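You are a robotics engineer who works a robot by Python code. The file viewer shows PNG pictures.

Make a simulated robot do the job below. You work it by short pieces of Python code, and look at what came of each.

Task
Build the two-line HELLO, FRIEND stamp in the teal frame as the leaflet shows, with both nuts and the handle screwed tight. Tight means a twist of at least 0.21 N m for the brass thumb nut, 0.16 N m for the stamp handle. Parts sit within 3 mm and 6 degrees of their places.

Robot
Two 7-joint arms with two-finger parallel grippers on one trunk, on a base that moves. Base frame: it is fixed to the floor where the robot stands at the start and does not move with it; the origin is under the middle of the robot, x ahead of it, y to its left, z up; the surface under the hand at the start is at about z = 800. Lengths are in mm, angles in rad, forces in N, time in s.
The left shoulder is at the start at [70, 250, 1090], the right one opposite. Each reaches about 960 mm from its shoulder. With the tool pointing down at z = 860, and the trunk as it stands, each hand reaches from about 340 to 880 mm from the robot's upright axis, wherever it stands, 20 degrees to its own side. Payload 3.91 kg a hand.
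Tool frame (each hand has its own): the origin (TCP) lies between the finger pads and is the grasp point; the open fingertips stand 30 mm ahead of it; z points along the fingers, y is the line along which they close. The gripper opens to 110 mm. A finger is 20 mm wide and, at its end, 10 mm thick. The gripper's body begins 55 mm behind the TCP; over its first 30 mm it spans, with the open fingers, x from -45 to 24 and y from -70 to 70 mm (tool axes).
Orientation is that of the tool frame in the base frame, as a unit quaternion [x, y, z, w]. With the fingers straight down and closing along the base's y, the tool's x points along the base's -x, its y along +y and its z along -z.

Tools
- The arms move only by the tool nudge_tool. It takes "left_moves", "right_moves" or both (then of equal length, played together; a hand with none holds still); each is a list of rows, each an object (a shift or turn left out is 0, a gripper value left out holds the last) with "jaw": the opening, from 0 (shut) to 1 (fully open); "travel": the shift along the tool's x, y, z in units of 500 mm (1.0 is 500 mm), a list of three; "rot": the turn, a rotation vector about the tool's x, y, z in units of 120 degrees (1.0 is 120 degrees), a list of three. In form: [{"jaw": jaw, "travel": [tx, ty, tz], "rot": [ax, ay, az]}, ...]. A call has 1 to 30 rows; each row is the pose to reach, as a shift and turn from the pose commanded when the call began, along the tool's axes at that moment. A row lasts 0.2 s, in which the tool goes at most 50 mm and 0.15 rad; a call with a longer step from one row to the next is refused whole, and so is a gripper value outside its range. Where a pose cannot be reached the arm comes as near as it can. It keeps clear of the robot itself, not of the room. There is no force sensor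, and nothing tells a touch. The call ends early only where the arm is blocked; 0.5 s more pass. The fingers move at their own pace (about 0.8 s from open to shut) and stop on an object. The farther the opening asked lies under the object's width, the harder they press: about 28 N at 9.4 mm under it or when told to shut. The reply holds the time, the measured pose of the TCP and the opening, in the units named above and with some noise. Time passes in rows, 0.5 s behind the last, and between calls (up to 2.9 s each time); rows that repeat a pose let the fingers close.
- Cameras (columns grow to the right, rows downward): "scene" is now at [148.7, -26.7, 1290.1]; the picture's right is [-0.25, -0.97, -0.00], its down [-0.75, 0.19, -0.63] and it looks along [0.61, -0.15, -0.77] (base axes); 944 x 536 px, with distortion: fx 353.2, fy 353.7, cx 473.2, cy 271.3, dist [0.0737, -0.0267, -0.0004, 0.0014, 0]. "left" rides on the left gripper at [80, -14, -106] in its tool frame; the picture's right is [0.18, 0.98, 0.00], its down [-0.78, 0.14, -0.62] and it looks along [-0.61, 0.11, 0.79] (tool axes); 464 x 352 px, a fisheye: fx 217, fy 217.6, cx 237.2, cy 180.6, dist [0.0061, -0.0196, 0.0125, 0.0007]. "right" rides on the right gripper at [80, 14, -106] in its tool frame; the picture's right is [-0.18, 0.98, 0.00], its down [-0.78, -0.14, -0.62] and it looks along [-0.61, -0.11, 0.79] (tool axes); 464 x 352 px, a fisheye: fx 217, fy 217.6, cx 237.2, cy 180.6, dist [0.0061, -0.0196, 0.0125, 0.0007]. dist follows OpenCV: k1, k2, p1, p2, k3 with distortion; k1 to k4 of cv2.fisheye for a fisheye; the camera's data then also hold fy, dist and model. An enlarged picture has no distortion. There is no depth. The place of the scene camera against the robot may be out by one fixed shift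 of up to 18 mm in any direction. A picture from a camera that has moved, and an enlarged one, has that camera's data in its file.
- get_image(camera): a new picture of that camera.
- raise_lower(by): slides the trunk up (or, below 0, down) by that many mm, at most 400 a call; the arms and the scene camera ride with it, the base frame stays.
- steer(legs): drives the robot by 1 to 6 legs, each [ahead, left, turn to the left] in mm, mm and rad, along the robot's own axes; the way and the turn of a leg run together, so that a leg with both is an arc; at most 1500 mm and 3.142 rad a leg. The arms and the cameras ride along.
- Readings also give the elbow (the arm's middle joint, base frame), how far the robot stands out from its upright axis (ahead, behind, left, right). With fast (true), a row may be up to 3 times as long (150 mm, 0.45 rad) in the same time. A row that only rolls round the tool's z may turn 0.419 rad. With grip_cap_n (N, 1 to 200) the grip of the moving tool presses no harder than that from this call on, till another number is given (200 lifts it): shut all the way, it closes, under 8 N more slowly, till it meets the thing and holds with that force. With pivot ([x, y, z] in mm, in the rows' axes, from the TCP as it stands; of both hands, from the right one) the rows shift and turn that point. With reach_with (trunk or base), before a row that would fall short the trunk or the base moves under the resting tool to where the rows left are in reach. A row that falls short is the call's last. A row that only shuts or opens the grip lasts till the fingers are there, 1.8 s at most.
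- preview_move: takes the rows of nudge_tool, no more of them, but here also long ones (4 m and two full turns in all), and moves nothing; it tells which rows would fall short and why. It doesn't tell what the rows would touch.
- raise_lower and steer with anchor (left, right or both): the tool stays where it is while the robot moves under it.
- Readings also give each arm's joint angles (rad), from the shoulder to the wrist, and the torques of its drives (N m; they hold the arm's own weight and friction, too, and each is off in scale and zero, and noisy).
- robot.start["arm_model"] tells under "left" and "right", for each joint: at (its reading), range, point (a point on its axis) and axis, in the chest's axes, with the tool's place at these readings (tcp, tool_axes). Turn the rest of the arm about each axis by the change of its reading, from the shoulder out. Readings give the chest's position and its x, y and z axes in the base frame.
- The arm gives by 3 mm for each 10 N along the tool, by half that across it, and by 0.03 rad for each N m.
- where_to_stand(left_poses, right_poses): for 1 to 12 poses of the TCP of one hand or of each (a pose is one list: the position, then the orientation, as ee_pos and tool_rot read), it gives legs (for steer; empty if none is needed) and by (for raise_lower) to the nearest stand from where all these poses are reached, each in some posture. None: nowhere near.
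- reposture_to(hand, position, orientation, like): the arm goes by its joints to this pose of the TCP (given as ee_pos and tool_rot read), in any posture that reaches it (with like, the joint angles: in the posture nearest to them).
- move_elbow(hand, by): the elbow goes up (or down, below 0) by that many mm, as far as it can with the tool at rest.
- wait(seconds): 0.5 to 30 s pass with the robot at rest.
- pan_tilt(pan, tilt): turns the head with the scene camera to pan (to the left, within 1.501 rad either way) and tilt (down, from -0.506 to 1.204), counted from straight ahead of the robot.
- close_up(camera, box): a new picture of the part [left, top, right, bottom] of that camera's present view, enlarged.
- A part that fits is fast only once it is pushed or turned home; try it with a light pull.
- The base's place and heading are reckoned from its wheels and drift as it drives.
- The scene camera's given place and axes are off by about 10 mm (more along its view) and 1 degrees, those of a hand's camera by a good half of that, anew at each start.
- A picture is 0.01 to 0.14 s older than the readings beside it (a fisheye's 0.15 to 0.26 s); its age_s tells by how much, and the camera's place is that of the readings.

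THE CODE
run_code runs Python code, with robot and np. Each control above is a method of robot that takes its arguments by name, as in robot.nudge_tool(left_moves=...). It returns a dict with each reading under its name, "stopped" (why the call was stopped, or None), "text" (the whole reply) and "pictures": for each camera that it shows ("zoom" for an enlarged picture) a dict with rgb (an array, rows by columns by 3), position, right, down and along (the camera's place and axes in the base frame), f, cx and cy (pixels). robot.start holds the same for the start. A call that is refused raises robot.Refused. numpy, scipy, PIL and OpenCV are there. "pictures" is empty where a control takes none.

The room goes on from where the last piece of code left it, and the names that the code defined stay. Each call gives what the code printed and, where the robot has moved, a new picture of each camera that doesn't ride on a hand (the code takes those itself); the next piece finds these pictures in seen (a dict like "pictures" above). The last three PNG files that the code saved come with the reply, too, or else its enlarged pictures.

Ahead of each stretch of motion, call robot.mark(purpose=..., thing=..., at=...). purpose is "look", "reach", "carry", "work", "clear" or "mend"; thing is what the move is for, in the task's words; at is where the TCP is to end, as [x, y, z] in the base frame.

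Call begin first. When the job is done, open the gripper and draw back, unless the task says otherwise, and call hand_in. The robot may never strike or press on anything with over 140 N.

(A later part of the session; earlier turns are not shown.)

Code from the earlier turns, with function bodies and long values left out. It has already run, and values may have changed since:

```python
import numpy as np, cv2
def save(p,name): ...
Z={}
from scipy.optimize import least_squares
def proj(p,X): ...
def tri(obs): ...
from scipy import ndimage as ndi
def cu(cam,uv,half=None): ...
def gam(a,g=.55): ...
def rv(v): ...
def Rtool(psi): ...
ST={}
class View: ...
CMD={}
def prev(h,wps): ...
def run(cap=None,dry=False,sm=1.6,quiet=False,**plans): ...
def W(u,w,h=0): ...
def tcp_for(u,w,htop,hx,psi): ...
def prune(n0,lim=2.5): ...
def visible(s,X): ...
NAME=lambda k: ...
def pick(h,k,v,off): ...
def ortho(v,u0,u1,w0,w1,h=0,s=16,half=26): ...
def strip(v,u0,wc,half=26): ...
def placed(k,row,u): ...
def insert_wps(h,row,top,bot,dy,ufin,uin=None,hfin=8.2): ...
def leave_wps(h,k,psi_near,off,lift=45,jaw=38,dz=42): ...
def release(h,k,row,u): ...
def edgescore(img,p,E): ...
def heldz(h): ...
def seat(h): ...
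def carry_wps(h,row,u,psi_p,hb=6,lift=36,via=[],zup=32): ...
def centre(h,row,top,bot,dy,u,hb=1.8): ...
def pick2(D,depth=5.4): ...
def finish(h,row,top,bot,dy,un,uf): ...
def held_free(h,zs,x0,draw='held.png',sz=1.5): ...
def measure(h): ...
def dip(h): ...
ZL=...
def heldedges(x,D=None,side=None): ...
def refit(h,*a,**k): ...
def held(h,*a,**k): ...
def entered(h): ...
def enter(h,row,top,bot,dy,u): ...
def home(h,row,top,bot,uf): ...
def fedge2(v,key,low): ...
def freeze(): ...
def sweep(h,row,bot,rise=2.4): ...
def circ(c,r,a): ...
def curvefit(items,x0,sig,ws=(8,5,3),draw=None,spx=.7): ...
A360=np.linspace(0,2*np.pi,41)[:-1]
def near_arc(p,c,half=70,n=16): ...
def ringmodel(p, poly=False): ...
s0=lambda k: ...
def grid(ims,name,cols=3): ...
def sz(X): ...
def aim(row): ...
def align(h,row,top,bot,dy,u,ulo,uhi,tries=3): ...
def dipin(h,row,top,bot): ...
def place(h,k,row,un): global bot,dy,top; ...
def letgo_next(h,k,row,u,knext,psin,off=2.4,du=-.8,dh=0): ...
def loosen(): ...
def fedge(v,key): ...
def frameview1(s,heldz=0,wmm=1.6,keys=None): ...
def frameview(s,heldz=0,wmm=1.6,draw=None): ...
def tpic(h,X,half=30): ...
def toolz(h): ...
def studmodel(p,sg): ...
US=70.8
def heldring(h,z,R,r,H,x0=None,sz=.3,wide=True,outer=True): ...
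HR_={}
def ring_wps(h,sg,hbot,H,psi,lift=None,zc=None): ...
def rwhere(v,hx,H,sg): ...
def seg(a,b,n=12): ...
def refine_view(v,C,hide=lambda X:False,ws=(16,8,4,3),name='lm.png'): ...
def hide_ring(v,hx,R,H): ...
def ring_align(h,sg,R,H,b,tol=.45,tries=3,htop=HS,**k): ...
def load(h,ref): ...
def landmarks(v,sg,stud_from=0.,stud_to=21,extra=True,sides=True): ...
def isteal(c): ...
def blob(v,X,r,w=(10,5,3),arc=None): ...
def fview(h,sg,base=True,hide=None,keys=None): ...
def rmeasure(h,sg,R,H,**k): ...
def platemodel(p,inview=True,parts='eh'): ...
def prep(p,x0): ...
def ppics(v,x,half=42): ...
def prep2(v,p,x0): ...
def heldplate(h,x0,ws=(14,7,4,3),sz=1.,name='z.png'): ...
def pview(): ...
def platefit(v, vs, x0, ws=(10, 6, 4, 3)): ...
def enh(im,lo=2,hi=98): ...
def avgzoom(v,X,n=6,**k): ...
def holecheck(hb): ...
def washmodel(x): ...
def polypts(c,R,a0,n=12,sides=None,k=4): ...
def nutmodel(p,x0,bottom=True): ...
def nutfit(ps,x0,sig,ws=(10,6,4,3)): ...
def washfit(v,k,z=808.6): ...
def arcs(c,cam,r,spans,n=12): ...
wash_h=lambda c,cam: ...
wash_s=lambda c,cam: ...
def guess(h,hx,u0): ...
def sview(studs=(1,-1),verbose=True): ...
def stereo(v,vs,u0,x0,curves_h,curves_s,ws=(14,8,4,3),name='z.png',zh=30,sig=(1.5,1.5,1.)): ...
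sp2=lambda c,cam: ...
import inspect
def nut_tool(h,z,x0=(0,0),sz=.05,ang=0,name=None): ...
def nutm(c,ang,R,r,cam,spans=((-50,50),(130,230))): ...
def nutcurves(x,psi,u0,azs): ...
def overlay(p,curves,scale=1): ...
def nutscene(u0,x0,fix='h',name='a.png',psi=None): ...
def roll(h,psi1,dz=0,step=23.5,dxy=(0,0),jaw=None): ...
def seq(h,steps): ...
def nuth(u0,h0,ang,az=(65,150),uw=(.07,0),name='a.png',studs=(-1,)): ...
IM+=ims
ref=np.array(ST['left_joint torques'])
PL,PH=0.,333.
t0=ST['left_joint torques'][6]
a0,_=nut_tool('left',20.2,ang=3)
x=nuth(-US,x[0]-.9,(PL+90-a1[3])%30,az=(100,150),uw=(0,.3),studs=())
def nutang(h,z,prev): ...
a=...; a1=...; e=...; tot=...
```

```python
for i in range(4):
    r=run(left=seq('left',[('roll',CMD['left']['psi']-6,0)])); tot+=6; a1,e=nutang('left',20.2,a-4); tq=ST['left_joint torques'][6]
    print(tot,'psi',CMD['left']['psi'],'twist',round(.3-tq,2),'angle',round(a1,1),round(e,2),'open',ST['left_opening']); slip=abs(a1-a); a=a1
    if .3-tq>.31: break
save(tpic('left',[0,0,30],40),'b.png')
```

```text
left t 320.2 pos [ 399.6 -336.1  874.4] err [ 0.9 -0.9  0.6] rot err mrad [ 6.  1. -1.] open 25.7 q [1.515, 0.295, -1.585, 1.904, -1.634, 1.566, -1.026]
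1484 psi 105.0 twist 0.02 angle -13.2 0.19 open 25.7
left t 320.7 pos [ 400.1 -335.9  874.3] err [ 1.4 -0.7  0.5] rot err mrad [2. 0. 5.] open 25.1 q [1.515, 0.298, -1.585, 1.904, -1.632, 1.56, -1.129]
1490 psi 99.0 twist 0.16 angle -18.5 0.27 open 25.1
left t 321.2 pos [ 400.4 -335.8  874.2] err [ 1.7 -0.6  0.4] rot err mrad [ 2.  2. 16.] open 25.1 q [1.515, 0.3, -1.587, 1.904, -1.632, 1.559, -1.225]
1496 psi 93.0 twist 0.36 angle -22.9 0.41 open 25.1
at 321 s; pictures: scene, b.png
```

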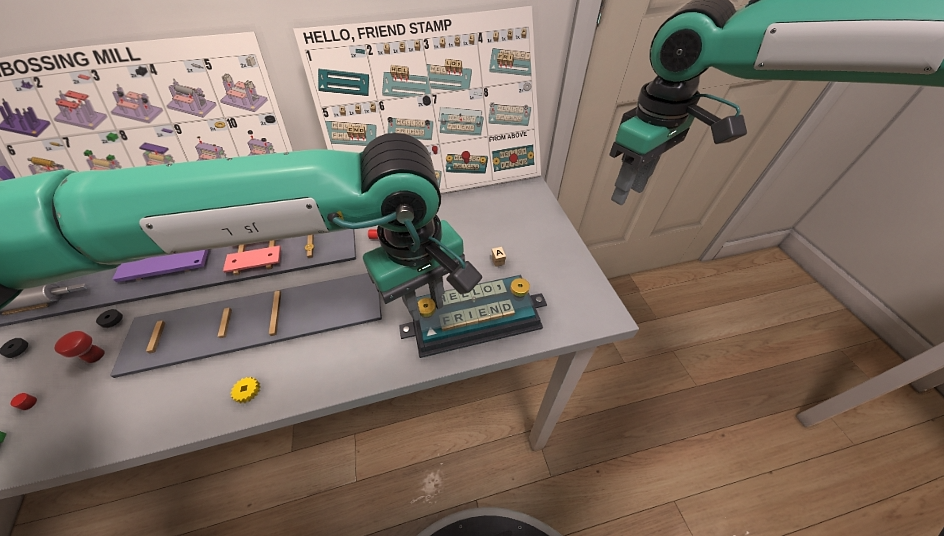

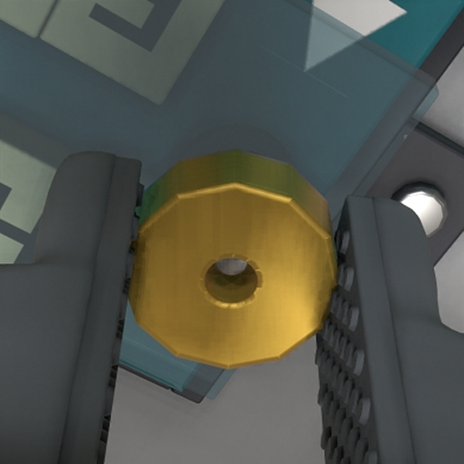

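```python
sp=robot.get_image(camera='scene')['pictures']['scene']
a=cu('scene',np.array([80,345.]),26); save(a,'a.png')
b=cu('scene',np.array([492,157.]),34); save(b,'b.png')
save(cu('scene',proj(sp,W(0,0,18)),12),'s.png')
print(list(Z.keys()) if 'Z' in globals() else None, list(ZL.keys()))
```

```text
['l1', 'l2', 'l3', 'l4', 'l5', 'l6', 'a', 'b', 'c', 'd', 'e', 'f', 'rf1', 'rf2', 'rfr', 'rfr2', 'rleaf', 's_handle', 's_nut2', 's_plateL', 's_plateR', 's_nut1'] ['nut2', 'sp2', 'hole', 'pstud', 'plate', 'handle']
at 321 s; pictures: a.png, b.png, s.png
```

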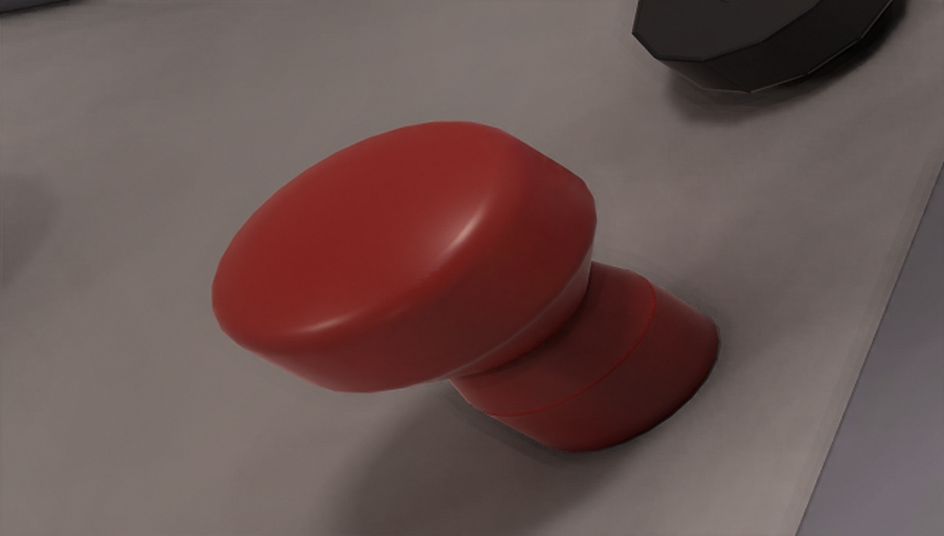

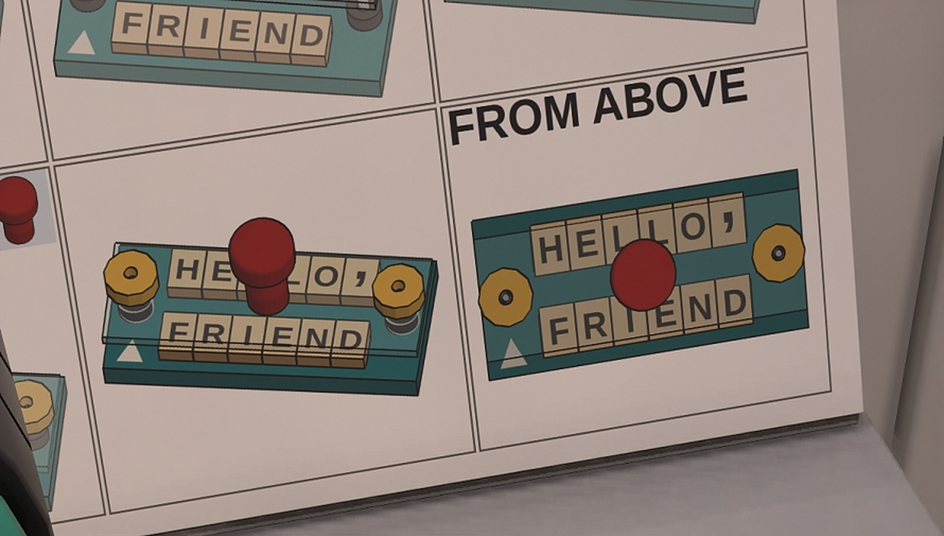

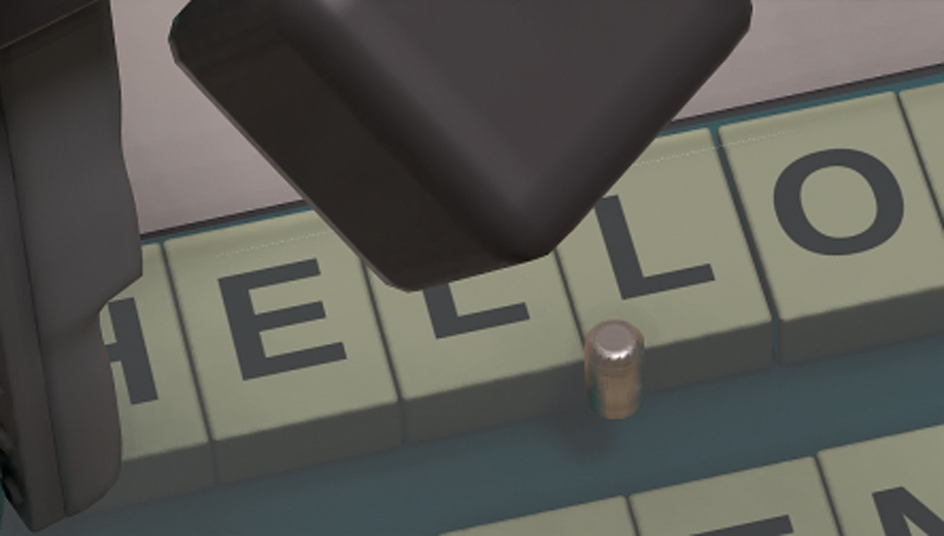

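```python
vs=sview(studs=()); pa=vs.c(a); p0=s0('s_handle'); pl=ZL['handle']
print(type(pl), pl.keys() if isinstance(pl,dict) else '', pl['position'], p0['position'], pa['position'])
save(p0,'a.png'); save(pl,'b.png')
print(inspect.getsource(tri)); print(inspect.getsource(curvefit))
```

```text
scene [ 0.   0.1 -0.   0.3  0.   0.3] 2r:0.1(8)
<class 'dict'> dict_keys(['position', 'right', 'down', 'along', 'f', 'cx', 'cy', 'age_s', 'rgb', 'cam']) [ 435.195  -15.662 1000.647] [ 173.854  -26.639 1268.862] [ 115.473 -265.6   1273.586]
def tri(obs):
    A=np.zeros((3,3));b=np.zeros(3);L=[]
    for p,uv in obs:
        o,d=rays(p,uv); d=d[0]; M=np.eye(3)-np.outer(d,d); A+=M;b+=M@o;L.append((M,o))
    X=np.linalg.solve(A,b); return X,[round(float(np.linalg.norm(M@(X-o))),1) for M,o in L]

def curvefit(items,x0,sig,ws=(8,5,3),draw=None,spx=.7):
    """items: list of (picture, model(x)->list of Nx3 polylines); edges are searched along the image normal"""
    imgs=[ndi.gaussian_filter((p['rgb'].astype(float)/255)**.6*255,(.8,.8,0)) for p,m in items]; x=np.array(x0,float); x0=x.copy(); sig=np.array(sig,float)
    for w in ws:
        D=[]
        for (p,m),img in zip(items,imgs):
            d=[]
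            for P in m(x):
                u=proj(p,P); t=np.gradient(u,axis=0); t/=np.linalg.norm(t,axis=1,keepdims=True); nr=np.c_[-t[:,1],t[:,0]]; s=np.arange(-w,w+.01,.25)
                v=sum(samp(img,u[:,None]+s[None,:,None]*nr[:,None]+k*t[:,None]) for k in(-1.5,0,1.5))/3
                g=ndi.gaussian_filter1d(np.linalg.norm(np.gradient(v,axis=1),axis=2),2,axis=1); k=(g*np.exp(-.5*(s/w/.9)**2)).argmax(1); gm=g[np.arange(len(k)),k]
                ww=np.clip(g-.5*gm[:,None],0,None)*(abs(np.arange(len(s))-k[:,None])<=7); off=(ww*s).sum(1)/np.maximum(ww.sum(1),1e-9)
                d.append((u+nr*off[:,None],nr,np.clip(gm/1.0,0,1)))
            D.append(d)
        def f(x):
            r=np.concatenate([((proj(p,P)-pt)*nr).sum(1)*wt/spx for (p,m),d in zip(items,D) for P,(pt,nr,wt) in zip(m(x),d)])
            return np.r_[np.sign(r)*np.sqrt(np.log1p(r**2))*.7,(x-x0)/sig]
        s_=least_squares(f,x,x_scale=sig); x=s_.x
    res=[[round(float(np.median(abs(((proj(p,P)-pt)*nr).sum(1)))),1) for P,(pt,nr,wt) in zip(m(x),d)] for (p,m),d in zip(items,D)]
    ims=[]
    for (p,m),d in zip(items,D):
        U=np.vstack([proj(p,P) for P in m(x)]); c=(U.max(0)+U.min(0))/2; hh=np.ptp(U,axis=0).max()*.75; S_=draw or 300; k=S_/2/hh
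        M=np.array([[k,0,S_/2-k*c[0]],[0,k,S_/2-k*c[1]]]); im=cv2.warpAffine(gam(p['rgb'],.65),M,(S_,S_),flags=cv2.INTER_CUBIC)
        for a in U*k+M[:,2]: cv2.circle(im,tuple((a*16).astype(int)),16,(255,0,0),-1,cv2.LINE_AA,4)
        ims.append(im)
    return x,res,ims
at 321 s; pictures: a.png, b.png
```

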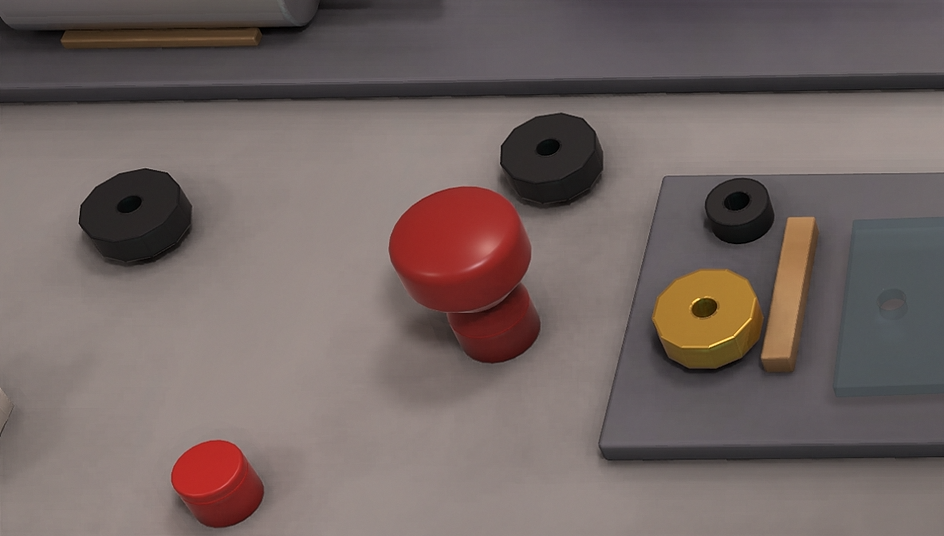

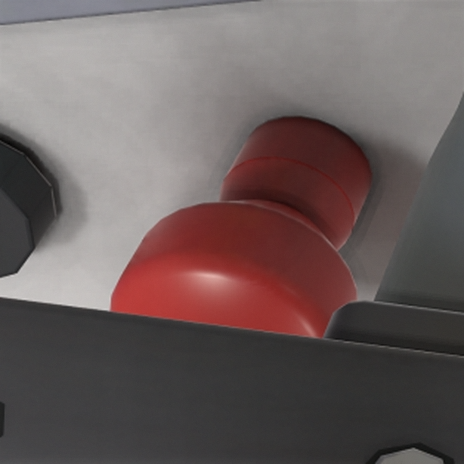

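```python
from scipy.optimize import minimize
def redmask(p):
    r=ndi.gaussian_filter(p['rgb'].astype(float),(.7,.7,0)); k=r[...,0]/(r[...,1]+r[...,2]+6)*2; m=k>1.75
    l,n=ndi.label(m); s=ndi.sum(m,l,range(1,n+1)); return ndi.binary_fill_holes(l==1+int(np.argmax(s)))
AA=np.linspace(0,2*np.pi,48,endpoint=False)
def hparts(q):
    rb,hb,R,z1,z2,f,dome=q
    base=[(rb,0),(rb,hb),(rb*.75,z1-4)]; a=np.linspace(0,np.pi/2,4)
    head=[(rb*.75,z1-4),(R,z1)]+[(R-f+f*np.cos(t),z2-f+f*np.sin(t)) for t in a]+[(R*.4,z2+dome)]
    return base,head
def sil(p,c,q,Rm=np.eye(3),ss=1):
    Hh,Ww=p['rgb'].shape[:2]; im=np.zeros((Hh,Ww),np.uint8)
    for part in hparts(q):
        P=np.vstack([np.c_[r*np.cos(AA),r*np.sin(AA),np.full(48,z)] for r,z in part])@Rm.T+c; u=proj(p,P)
        hull=cv2.convexHull((u*16).astype(np.int32)); cv2.fillConvexPoly(im,hull,255,cv2.LINE_AA,4)
    return im/255.
def cpts(m,keepf=None):
    cs,_=cv2.findContours(m.astype(np.uint8),cv2.RETR_EXTERNAL,cv2.CHAIN_APPROX_NONE); c=max(cs,key=len)[:,0].astype(float)[::4]
    return c if keepf is None else c[keepf(c)]
def sdist(p,c,q,pts,Rm=np.eye(3)):
    D=[]
    for part in hparts(q):
        P=np.vstack([np.c_[r*np.cos(AA),r*np.sin(AA),np.full(48,z)] for r,z in part])@Rm.T+c; u=proj(p,P)
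        hu=u[cv2.convexHull(u.astype(np.float32),returnPoints=False)[:,0]]; e=np.roll(hu,-1,0)-hu; n=np.c_[e[:,1],-e[:,0]]; n/=np.linalg.norm(n,axis=1,keepdims=True)+1e-12
        n*=np.sign(((hu-hu.mean(0))*n).sum(1))[:,None]; D.append(((pts[:,None]-hu[None])*n[None]).sum(2).max(1))
    return (np.min(D,0)+.5)*np.linalg.norm(c-p['position'])/p['f']
VW=[(pa,cpts(redmask(pa))),(p0,cpts(redmask(p0))),(pl,cpts(redmask(pl),lambda c:c[:,1]<298))]
x0=np.array([583,100,802,11,10,17,29,42,3,.5,0,0,0,0]); sg=np.array([10,10,1.,2,4,3,5,5,1.5,.7,1.5,1.5,1.5,1.5])
def f(x): return np.r_[np.concatenate([sdist(p,x[:3]+[[0,0,0],[x[10],x[11],0],[x[12],x[13],0]][i],x[3:10],pts) for i,(p,pts) in enumerate(VW)])/.6,(x-x0)/sg]
s=least_squares(f,x0,loss='soft_l1'); print(s.x.round(2),np.abs(s.fun[:-14]).mean()*.6); HQ=s.x[3:10]; HC=s.x[:3]
def showsil(p,c,q,Rm=np.eye(3),S=460):
    m=sil(p,c,q,Rm)>.5; im=gam(p['rgb'],.7).copy(); e=m^ndi.binary_erosion(m); im[e]=(0,255,0); ys,xs=np.nonzero(m); cx,cy=(xs.min()+xs.max())/2,(ys.min()+ys.max())/2; k=S/(1.25*max(np.ptp(xs),np.ptp(ys)))
    return cv2.warpAffine(im,np.array([[k,0,S/2-k*cx],[0,k,S/2-k*cy]]),(S,S))
x=s.x; grid([showsil(p,x[:3]+[[0,0,0],[x[10],x[11],0],[x[12],x[13],0]][i],HQ) for i,(p,_) in enumerate(VW)],'a.png',3)
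# centre stud
pc=avgzoom(vs,W(0,0,18),3,minh=14)
for nm,h_,r_,sp_ in(('tip',22,1.97,180),('base',13.1,2.95,70)):
    xx,res,ims=curvefit([(pc,lambda x:arcs(W(x[0],x[1],h_),pc['position'],r_,[(-sp_,sp_)],24))],[0,0],[1.5,1.5],(12,6,4),460); print(nm,xx.round(2),res); grid(ims,nm+'.png',1)
```

```text
[585.15  96.67 801.05  10.22   8.81  16.41  29.91  43.81   2.3    0.5    0.34   1.32   0.8    0.77] 0.48380241018170106
tip [0.06 0.03] [[0.8]]
base [0.11 0.3 ] [[0.4]]
at 321 s; pictures: a.png, tip.png, base.png
```

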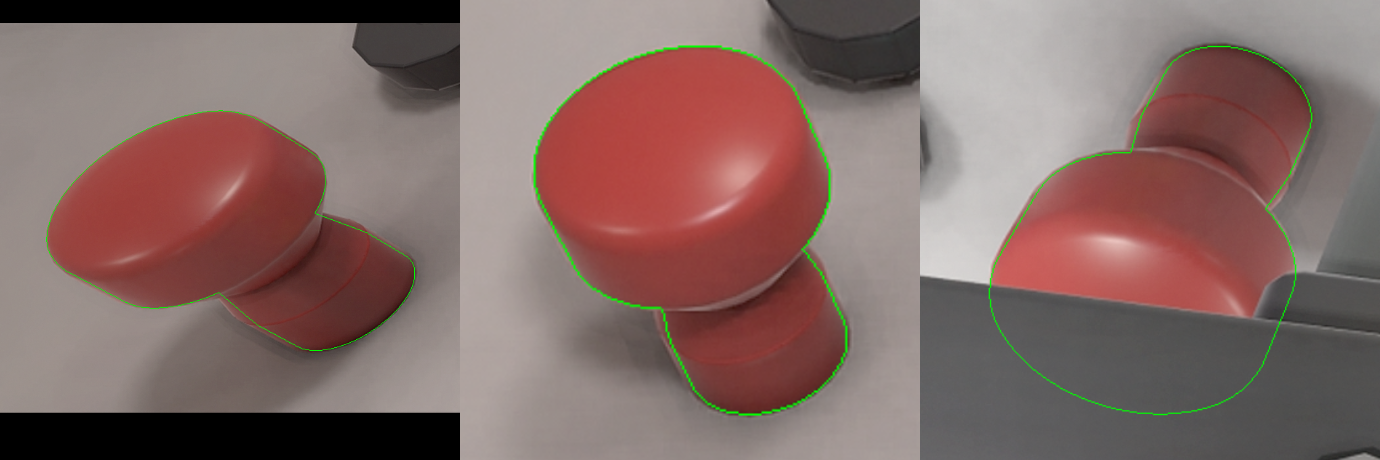

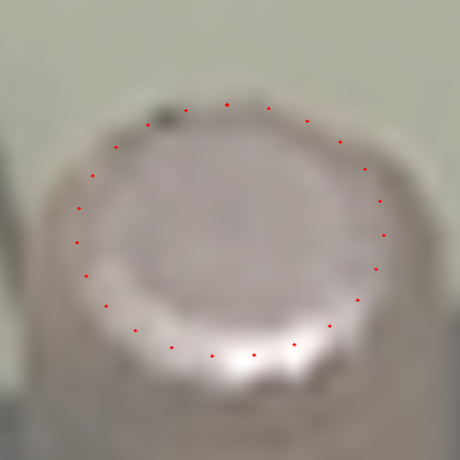

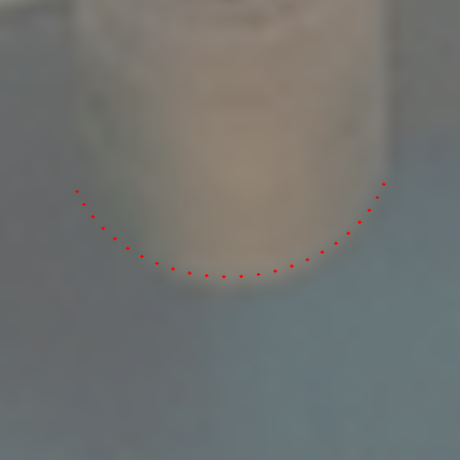

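```python
c=CMD['left']['p'].copy(); tw=np.array([585.3,97.2,889.])
print(prev('left',[(tw,185)])['text'])
robot.mark(purpose='reach',thing='stamp handle',at=[585.3,97.2,855.])
run(left=[('jaw',38),[(c+[0,0,30],None,None,20),([*(c[:2]+.15*(tw[:2]-c[:2])),915],105,42,45),([*(c[:2]+.92*(tw[:2]-c[:2])),908],180,50,45),(tw,185,50,14)],('hold',2)])
v=View('left'); v.heldz=0; ph=v.c(cu('left',proj(v.c(),HC+[0,0,28]),45)); save(ph,'a.png')
vs=sview(studs=()); save(vs.c(cu('scene',proj(vs.c(),W(0,0,15)),60)),'s.png')
```

```text
every row is in reach
every row is in reach
left t 326.1 pos [586.6  94.9 889.9] err [ 1.3 -2.3  0.9] rot err mrad [-3.  3.  5.] open 50.0 q [1.532, 1.243, -1.553, 1.805, -1.585, 1.553, -0.675]
scene [ 0.   0.1 -0.   0.3  0.   0.3] 2r:0.1(8)
at 326 s; pictures: scene, a.png, s.png
```

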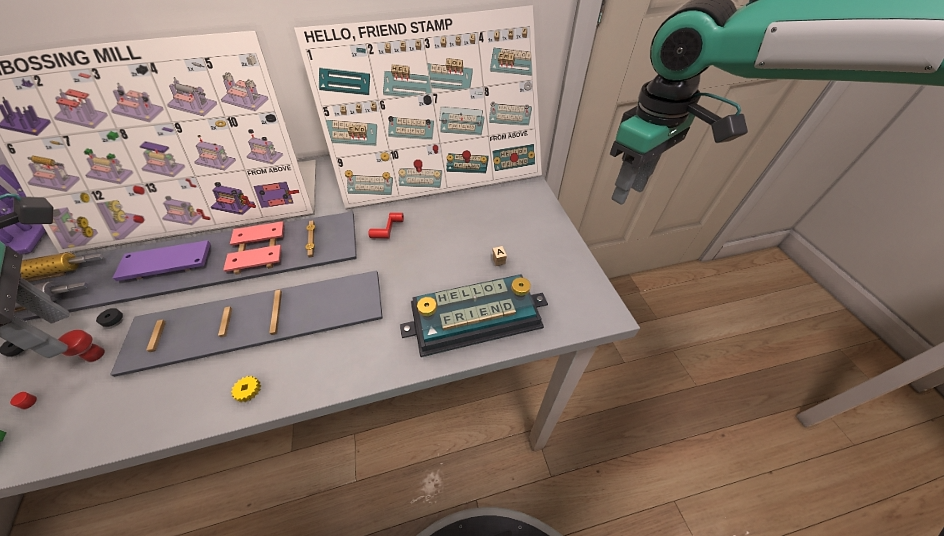

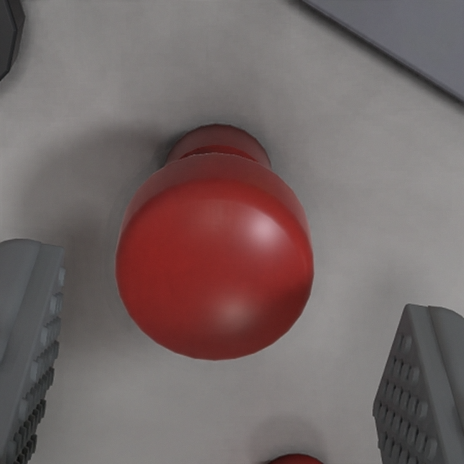

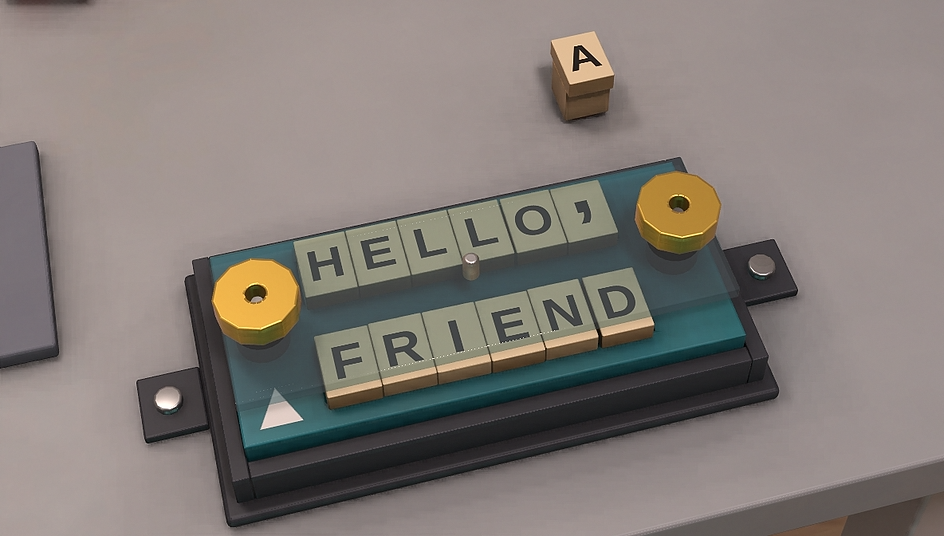

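```python
def redmask2(p):
    m=redmask(p); return ndi.binary_fill_holes(cv2.morphologyEx(m.astype(np.uint8),cv2.MORPH_CLOSE,np.ones((9,9),np.uint8)))
def hparts(q):
    rb,hb,R,z1,z2,f,dome=q
    base=[(rb,0),(rb,hb)]; a=np.linspace(0,np.pi/2,4)
    head=[(rb*.9,z1-5),(R,z1)]+[(R-f+f*np.cos(t),z2-f+f*np.sin(t)) for t in a]+[(R*.4,z2+dome)]
    return base,head
def redmask(p,th=1.45):
    r=ndi.gaussian_filter(p['rgb'].astype(float),(.7,.7,0)); k=r[...,0]/(r[...,1]+r[...,2]+6)*2; m=k>th
    l,n=ndi.label(m); s=ndi.sum(m,l,range(1,n+1)); return ndi.binary_fill_holes(l==1+int(np.argmax(s)))
VW=[(ph,cpts(redmask(ph))),(pa,cpts(redmask(pa,1.6))),(p0,cpts(redmask(p0))),(pl,cpts(redmask(pl),lambda c:c[:,1]<298))]
x0=np.array([585,97,801.5,10.7,19,16.8,29.5,44,2.5,.5,0,0,0,0,0,0]); sg=np.array([10,10,1.,2,3,3,5,5,1.5,.7]+[1.5]*6)
off=lambda x,i:[[0,0,0],[x[10],x[11],0],[x[12],x[13],0],[x[14],x[15],0]][i]
def f(x): return np.r_[np.concatenate([sdist(p,x[:3]+off(x,i),x[3:10],pts) for i,(p,pts) in enumerate(VW)])/.4,(x-x0)/sg]
s=least_squares(f,x0,loss='soft_l1'); x=s.x; print(x.round(2),np.abs(s.fun[:-16]).mean()*.4); HQ=x[3:10]; HC=x[:3]
grid([showsil(p,x[:3]+off(x,i),HQ) for i,(p,_) in enumerate(VW)],'a.png',2)
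t_,R_=v.tool(); print('head top in tool',R_.T@(HC+[0,0,HQ[4]]-t_),t_)
LM={}
for s_,ang in((1,14.5),(-1,(93+90+22.9)%30)):
    pn=avgzoom(vs,W(s_*US,0,25),3,minh=14)
    xx,res,ims=curvefit([(pn,lambda x:polypts(W(x[0],x[1],27.3),x[3],np.radians(x[2]))+[circ(W(x[0],x[1],27.3),x[4],A360[::2])])],[s_*US,0,ang,13.9,3.4],[2,2,5,.3,.3],(14,8,4,3),460); print('nut',s_,xx.round(2),np.mean(res)); LM[s_]=xx
pc=avgzoom(vs,W(0,0,18),3,minh=14)
xx,res,ims=curvefit([(pc,lambda x:arcs(W(x[0],x[1],22),pc['position'],x[2],[(-180,180)],24))],[0,0,1.6],[1.5,1.5,.2],(10,5,3),460); print('tip',xx.round(2),res); LM[0]=xx; save(pc,'s.png')
xx,res,ims=curvefit([(pc,lambda x:arcs(W(x[0],x[1],13.1),pc['position'],x[2],[(-80,80)],24))],[0,0,2.7],[1.5,1.5,.3],(10,5,3),460); print('base',xx.round(2),res)
```

```text
[587.67  97.88 796.96  10.73  11.96  16.77  29.96  44.04   2.9    0.5    1.92   2.24   1.78   1.32   1.48   1.84] 0.232860304462416
head top in tool [-1.581 -2.235 47.898] [585.798  96.336 888.908]
nut 1 [71.24 -0.37 15.48 13.94  3.38] 0.10769230769230773
nut -1 [-70.49   0.43  27.93  13.68   3.45] 0.39999999999999997
tip [-0.09 -0.3   1.83] [[0.2]]
base [ 0.04 -0.03  2.64] [[0.1]]
at 326 s; pictures: a.png, s.png
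```

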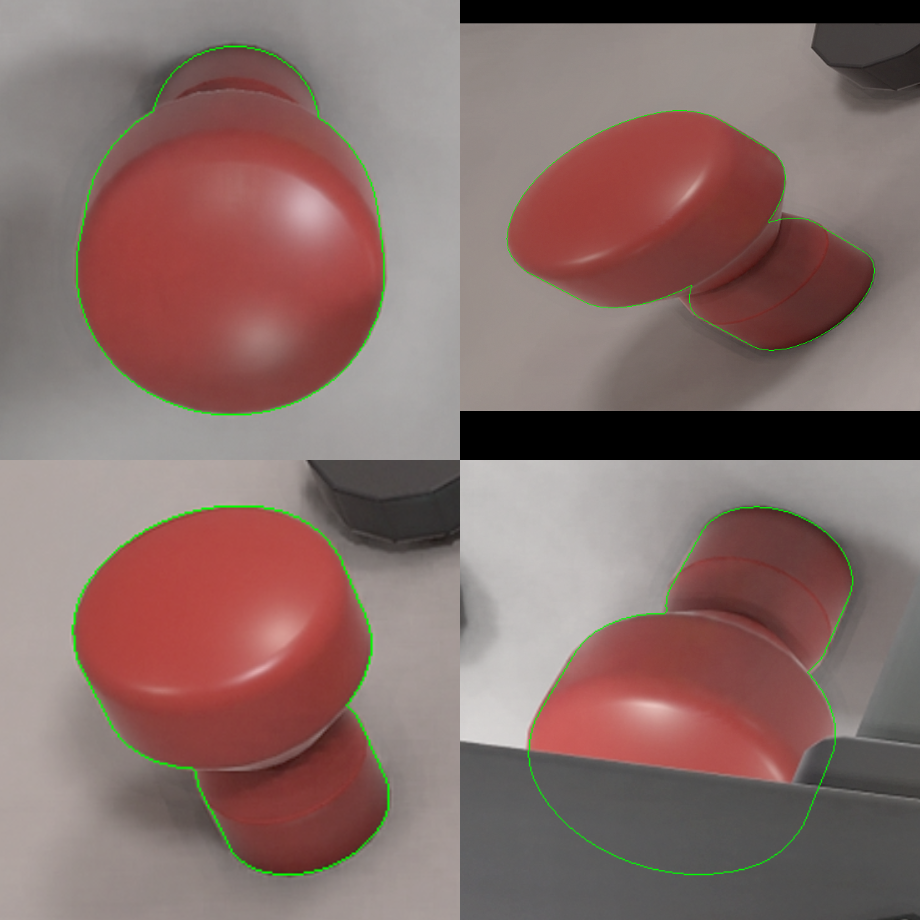

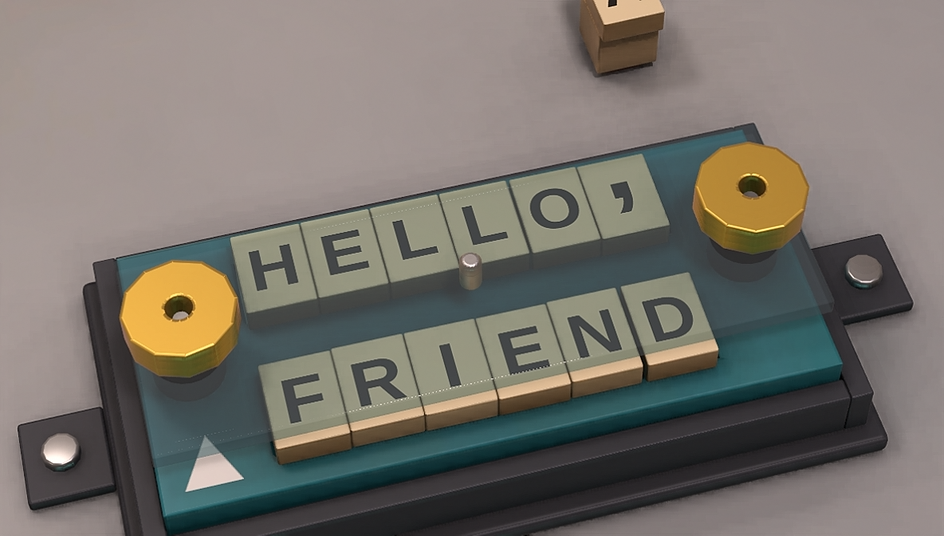

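```python
t=np.array([588.1,97.0,853.])
run(left=[[(t+[0,0,20],None,48,10),(t,None,43,8)],('hold',1)])
def hfit(z0,sz,x0=(0,0),keepf=None,tilt=.01,th=1.45,S=460):
    p=tpic('left',[0,0,z0+14],52); pts=cpts(redmask(p,th),keepf); F=np.diag([1,-1,-1.])
    def pose(x): Rm=rv(np.array([x[3],x[4],0])/1000)@F; return x[:3]-Rm@[0,0,HQ[4]],Rm
    x0=np.array([x0[0],x0[1],z0,0,0.]); sg=np.array([3,3,sz,tilt,tilt])
    def f(x): c,Rm=pose(x); return np.r_[sdist(p,c,HQ,pts,Rm)/.6,(x-x0)/sg]
    s=least_squares(f,x0,loss='cauchy'); c,Rm=pose(s.x); print('head top in tool',s.x.round(2),'bottom',c.round(2),'res',(np.median(abs(s.fun[:-5]))*.6).round(2)); return s.x,showsil(p,c,HQ,Rm,S)
zt=ST['left_ee_pos'][2]-843.5
x1,im=hfit(zt,.02); x2,im2=hfit(zt,5); grid([im,im2],'a.png',2)
vs=View('scene'); vs.heldz=0; sb=vs.c(cu('scene',np.array([72,338.]),36)); save(sb,'s.png')
```

```text
left t 328.1 pos [588.9  97.6 853.7] err [0.8 0.6 0.7] rot err mrad [ 1. -1.  3.] open 43.2 q [1.473, 1.237, -1.573, 1.794, -1.627, 1.482, -0.677]
head top in tool [-1.88 -0.47 10.21 -0.   -0.  ] bottom [-1.88 -0.47 54.24] res 0.41
head top in tool [-3.35 -0.22 12.56 -0.    0.  ] bottom [-3.35 -0.22 56.6 ] res 0.11
at 328 s; pictures: scene, a.png, s.png
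```

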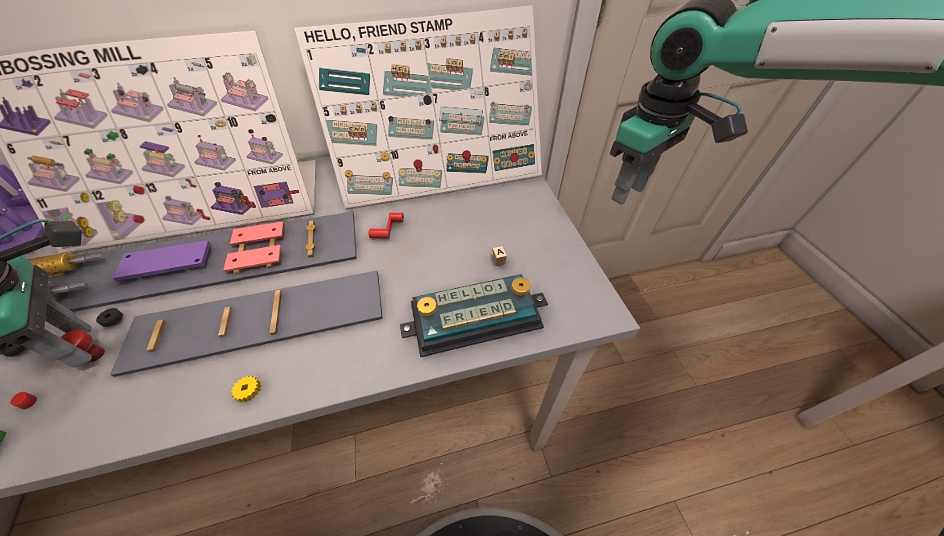

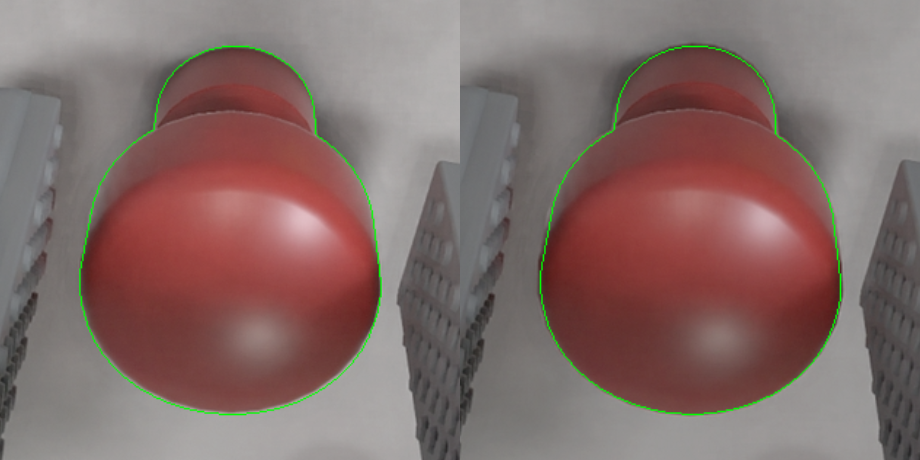

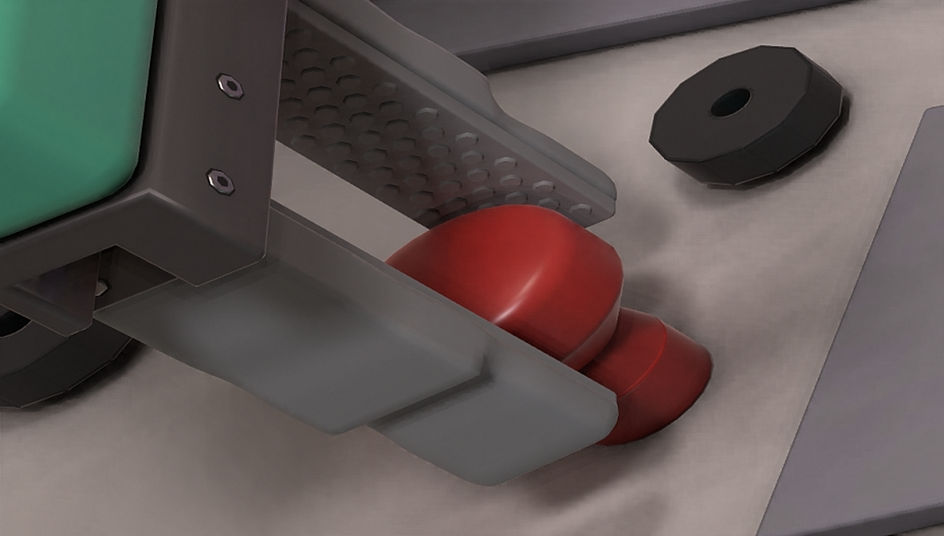

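```python
v=View('left'); v.heldz=0; t_,R_=v.tool(); op=ST['left_opening']/2
u=proj(sb,t_+R_@[10,-op-.4,30]); d=np.array([612,215])-u; print(u,d)
sb2=dict(sb); sb2['cx']=sb['cx']+d[0]; sb2['cy']=sb['cy']+d[1]
pts=cpts(redmask(sb,1.6),lambda c:(c[:,1]<225+ (c[:,0]-400)*.62)&~((c[:,0]<520)&(c[:,1]>250))|(c[:,0]>640))
for k in(0,.5,1,1.5):
    X=x1[:3]+(x2[:3]-x1[:3])*k; c=t_+R_@X-[0,0,HQ[4]]; print(X.round(2),np.abs(sdist(sb2,c,HQ,pts)).mean().round(2))
X=x2[:3]; grid([showsil(sb2,t_+R_@X-[0,0,HQ[4]],HQ),showsil(sb2,t_+R_@x1[:3]-[0,0,HQ[4]],HQ)],'a.png',2)
```

```text
[611.46  214.021] [0.54  0.979]
[-1.88 -0.47 10.21] 0.66
[-2.61 -0.34 11.39] 1.09
[-3.35 -0.22 12.56] 2.09
[-4.08 -0.1  13.74] 3.16
at 328 s; pictures: a.png
```

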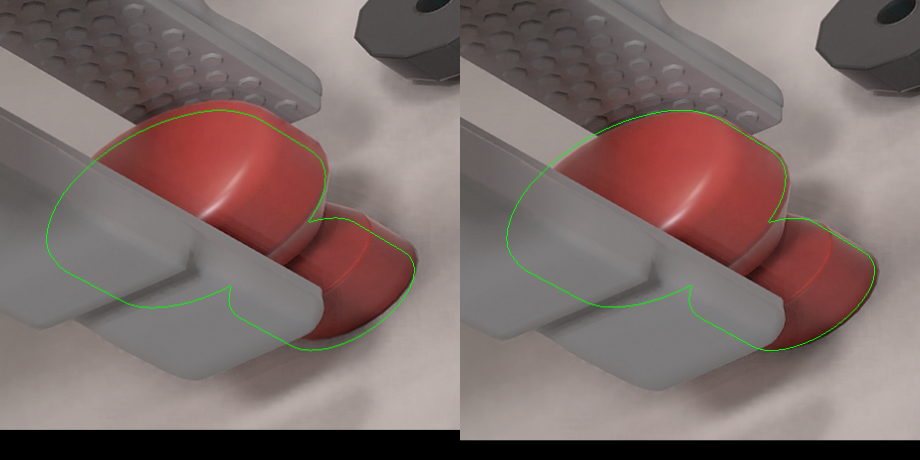

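```python
c=CMD['left']['p']+Rtool(185)@[-2.1,-.4,0]
robot.mark(purpose='reach',thing='stamp handle',at=list(map(float,c)))
run(left=[[(c,None,38,4)],('hold',1),('jaw',0)],cap=200)
x1,im=hfit(ST['left_ee_pos'][2]-843.5,.02,tilt=20); grid([im],'a.png',1)
save(vs.c(cu('scene',np.array([72,338.]),36)),'s.png')
```

```text
left t 329.3 pos [589.6  97.6 854.8] err [ 1.3 -1.5  1.8] rot err mrad [0. 0. 3.] open 32.1 q [1.473, 1.237, -1.571, 1.791, -1.623, 1.485, -0.682]
head top in tool [  0.04  -0.1   11.3   -0.59 -24.93] bottom [-1.06 -0.07 55.33] res 0.26
at 329 s; pictures: scene, a.png, s.png
```

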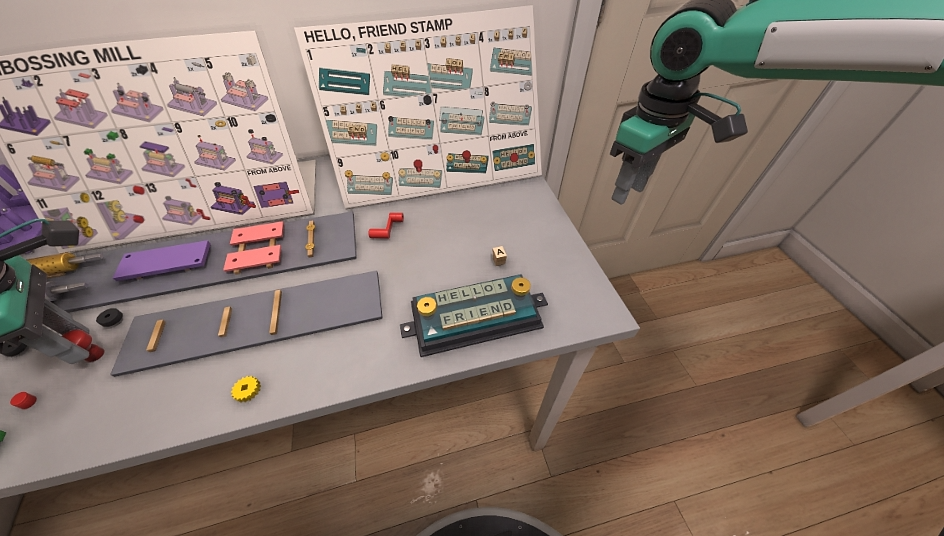

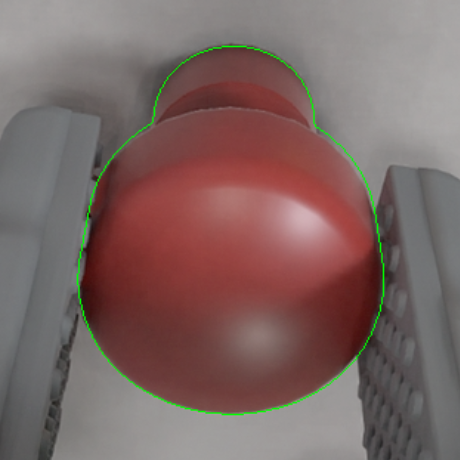

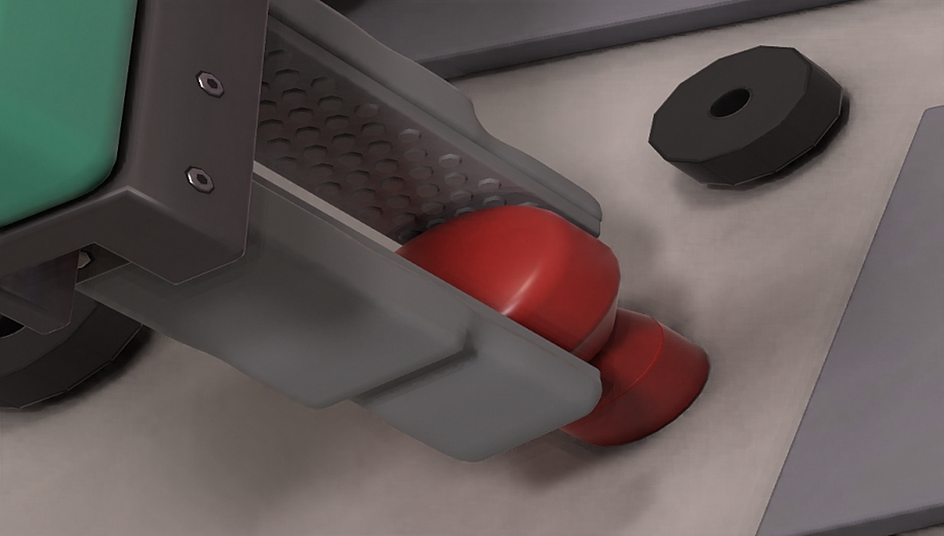

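```python
HR_['left']=np.array([-.5,-.1,55.3,0,0]); c=CMD['left']['p'].copy(); t=tcp_for(0,0,26,HR_['left'],242)-[.6,-.4,.7]; print(t,prev('left',[(t,242)])['text'])
robot.mark(purpose='carry',thing='stamp handle',at=list(map(float,t)))
run(left=[[(c+[0,0,35],None,None,20),([*(c[:2]+.15*(t[:2]-c[:2])),930],192,None,45),([t[0],t[1],930],241,None,45),(t,242,None,9)],('hold',2)])
x1,im=hfit(11.3,.02,tilt=20); save(tpic('left',[0,0,40],50),'a.png')
vs=sview(studs=()); ps=avgzoom(vs,W(0,0,32),3,minh=18); save(vs.c(cu('scene',proj(vs.c(),W(0,0,32)),22)),'s.png')
print(ST["left joints allow a turn about the tool's z of"],ST['left_joint torques'])
```

```text
every row is in reach
[ 381.15  -403.848  907.282] every row is in reach
left t 334.0 pos [ 381.5 -406.   907.1] err [ 0.3 -2.2 -0.2] rot err mrad [ 5.  3. -4.] open 32.1 q [1.6, 0.12, -1.58, 1.759, -1.541, 1.562, 1.393]
head top in tool [-0.58 -0.09 11.31  2.8  -6.65] bottom [-0.87 -0.21 55.34] res 0.32
scene [ 0.   0.  -0.   0.1  0.   0.2] 2r:0.1(8)
[4.363, -1.571] [17.28, -1.13, 7.62, -1.96, -0.05, 0.1, 0.27]
at 334 s; pictures: scene, a.png, s.png
```

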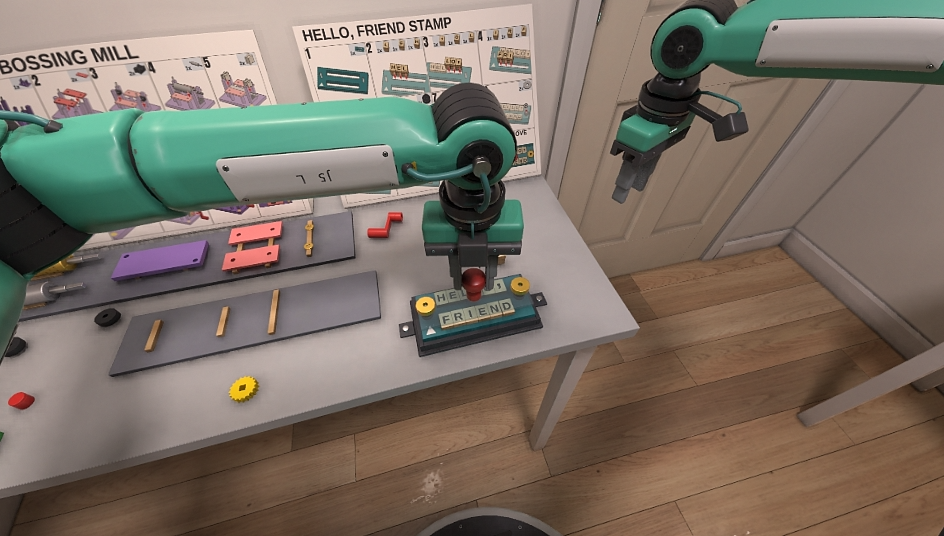

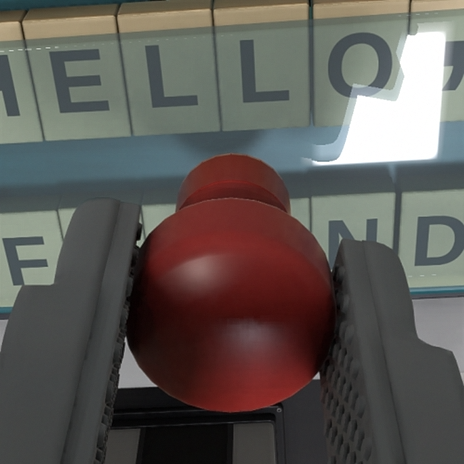

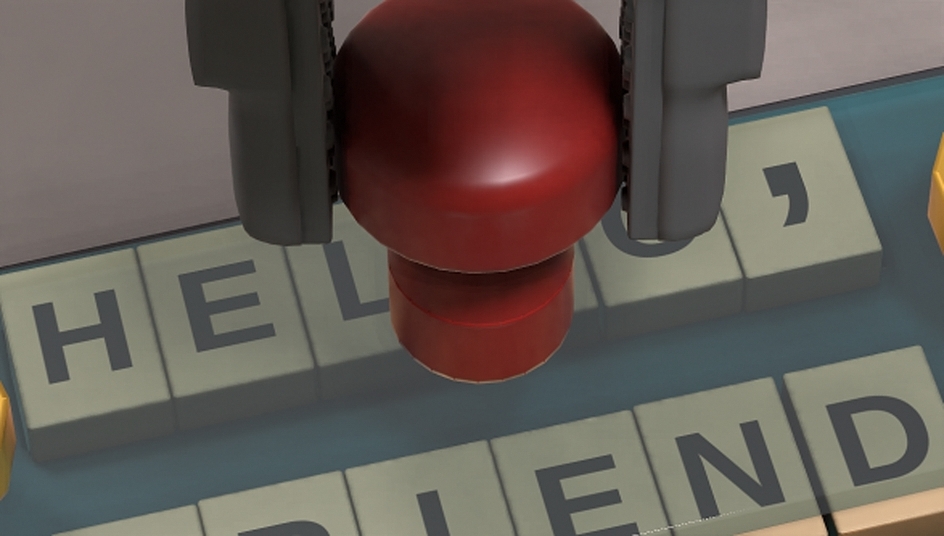

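```python
def nutoff(vv,minh=14):
    out=[]
    for s_ in(1,-1):
        pn=avgzoom(vv,W(s_*US,0,25),2,minh=minh); L=LM[s_]
        xx,res,ims=curvefit([(pn,lambda x:polypts(W(x[0],x[1],27.3),x[3],np.radians(x[2]))+[circ(W(x[0],x[1],27.3),x[4],A360[::2])])],L,[2,2,2,.3,.3],(14,8,4,3),460); out.append(xx[:2]-L[:2]); print(vv.cam,'nut',s_,(xx-L).round(2),np.mean(res).round(2)); IM.append(ims[0])
    return np.mean(out,0)
IM=[]; os_=nutoff(vs)
v=fview('left',-1,base=False,keys=[(2,'t'),(2,'b')]); oh=nutoff(v,26)
rwhere(v,HR_['left'],0,0)
ph=avgzoom(v,W(0,0,28),3,minh=30); g=guess('left',HR_['left'],0); print(g)
def foot(ps,ph,os_,oh,g,sz=2):
    I=[(ps,lambda x:arcs(W(x[0]+os_[0],x[1]+os_[1],x[2]),ps['position'],x[3],[(-80,80)],24))]
    if ph is not None: I.append((ph,lambda x:arcs(W(x[0]+oh[0],x[1]+oh[1],x[2]),ph['position'],x[3],[(-70,70)],24)))
    x,res,ims=curvefit(I,[*g,10.7],[2,2,sz,.3],(20,10,5,3),460); print('foot',x.round(2),res); IM.extend(ims); return x
x=foot(ps,ph,os_,oh,g); foot(ps,None,os_,oh,g,.02); grid(IM[:6],'a.png',3)
```

```text
scene nut 1 [ 0.02  0.02  0.03 -0.01 -0.02] 0.12
scene nut -1 [-0.03 -0.09 -0.09 -0.06 -0.  ] 0.38
view [ 0.7 -0.2 -0.5  1.9 -1.2  3.4] 2b:0.3(3) 2b:0.3(4) sd z 0.6
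left nut 1 [-0.64  0.22  0.11 -0.22  0.21] 0.76
left nut -1 [-1.38 -0.7  -0.08  0.22  0.04] 0.49
ring bottom from stud axis (u,w,h) [ 0.75  0.31 25.73]
[ 1.232 -0.213 25.67 ]
foot [ 1.68 -0.21 25.02 10.91] [[2.1], [0.3]]
foot [ 0.32 -0.6  25.67 10.81] [[0.1]]
at 334 s; pictures: a.png
```

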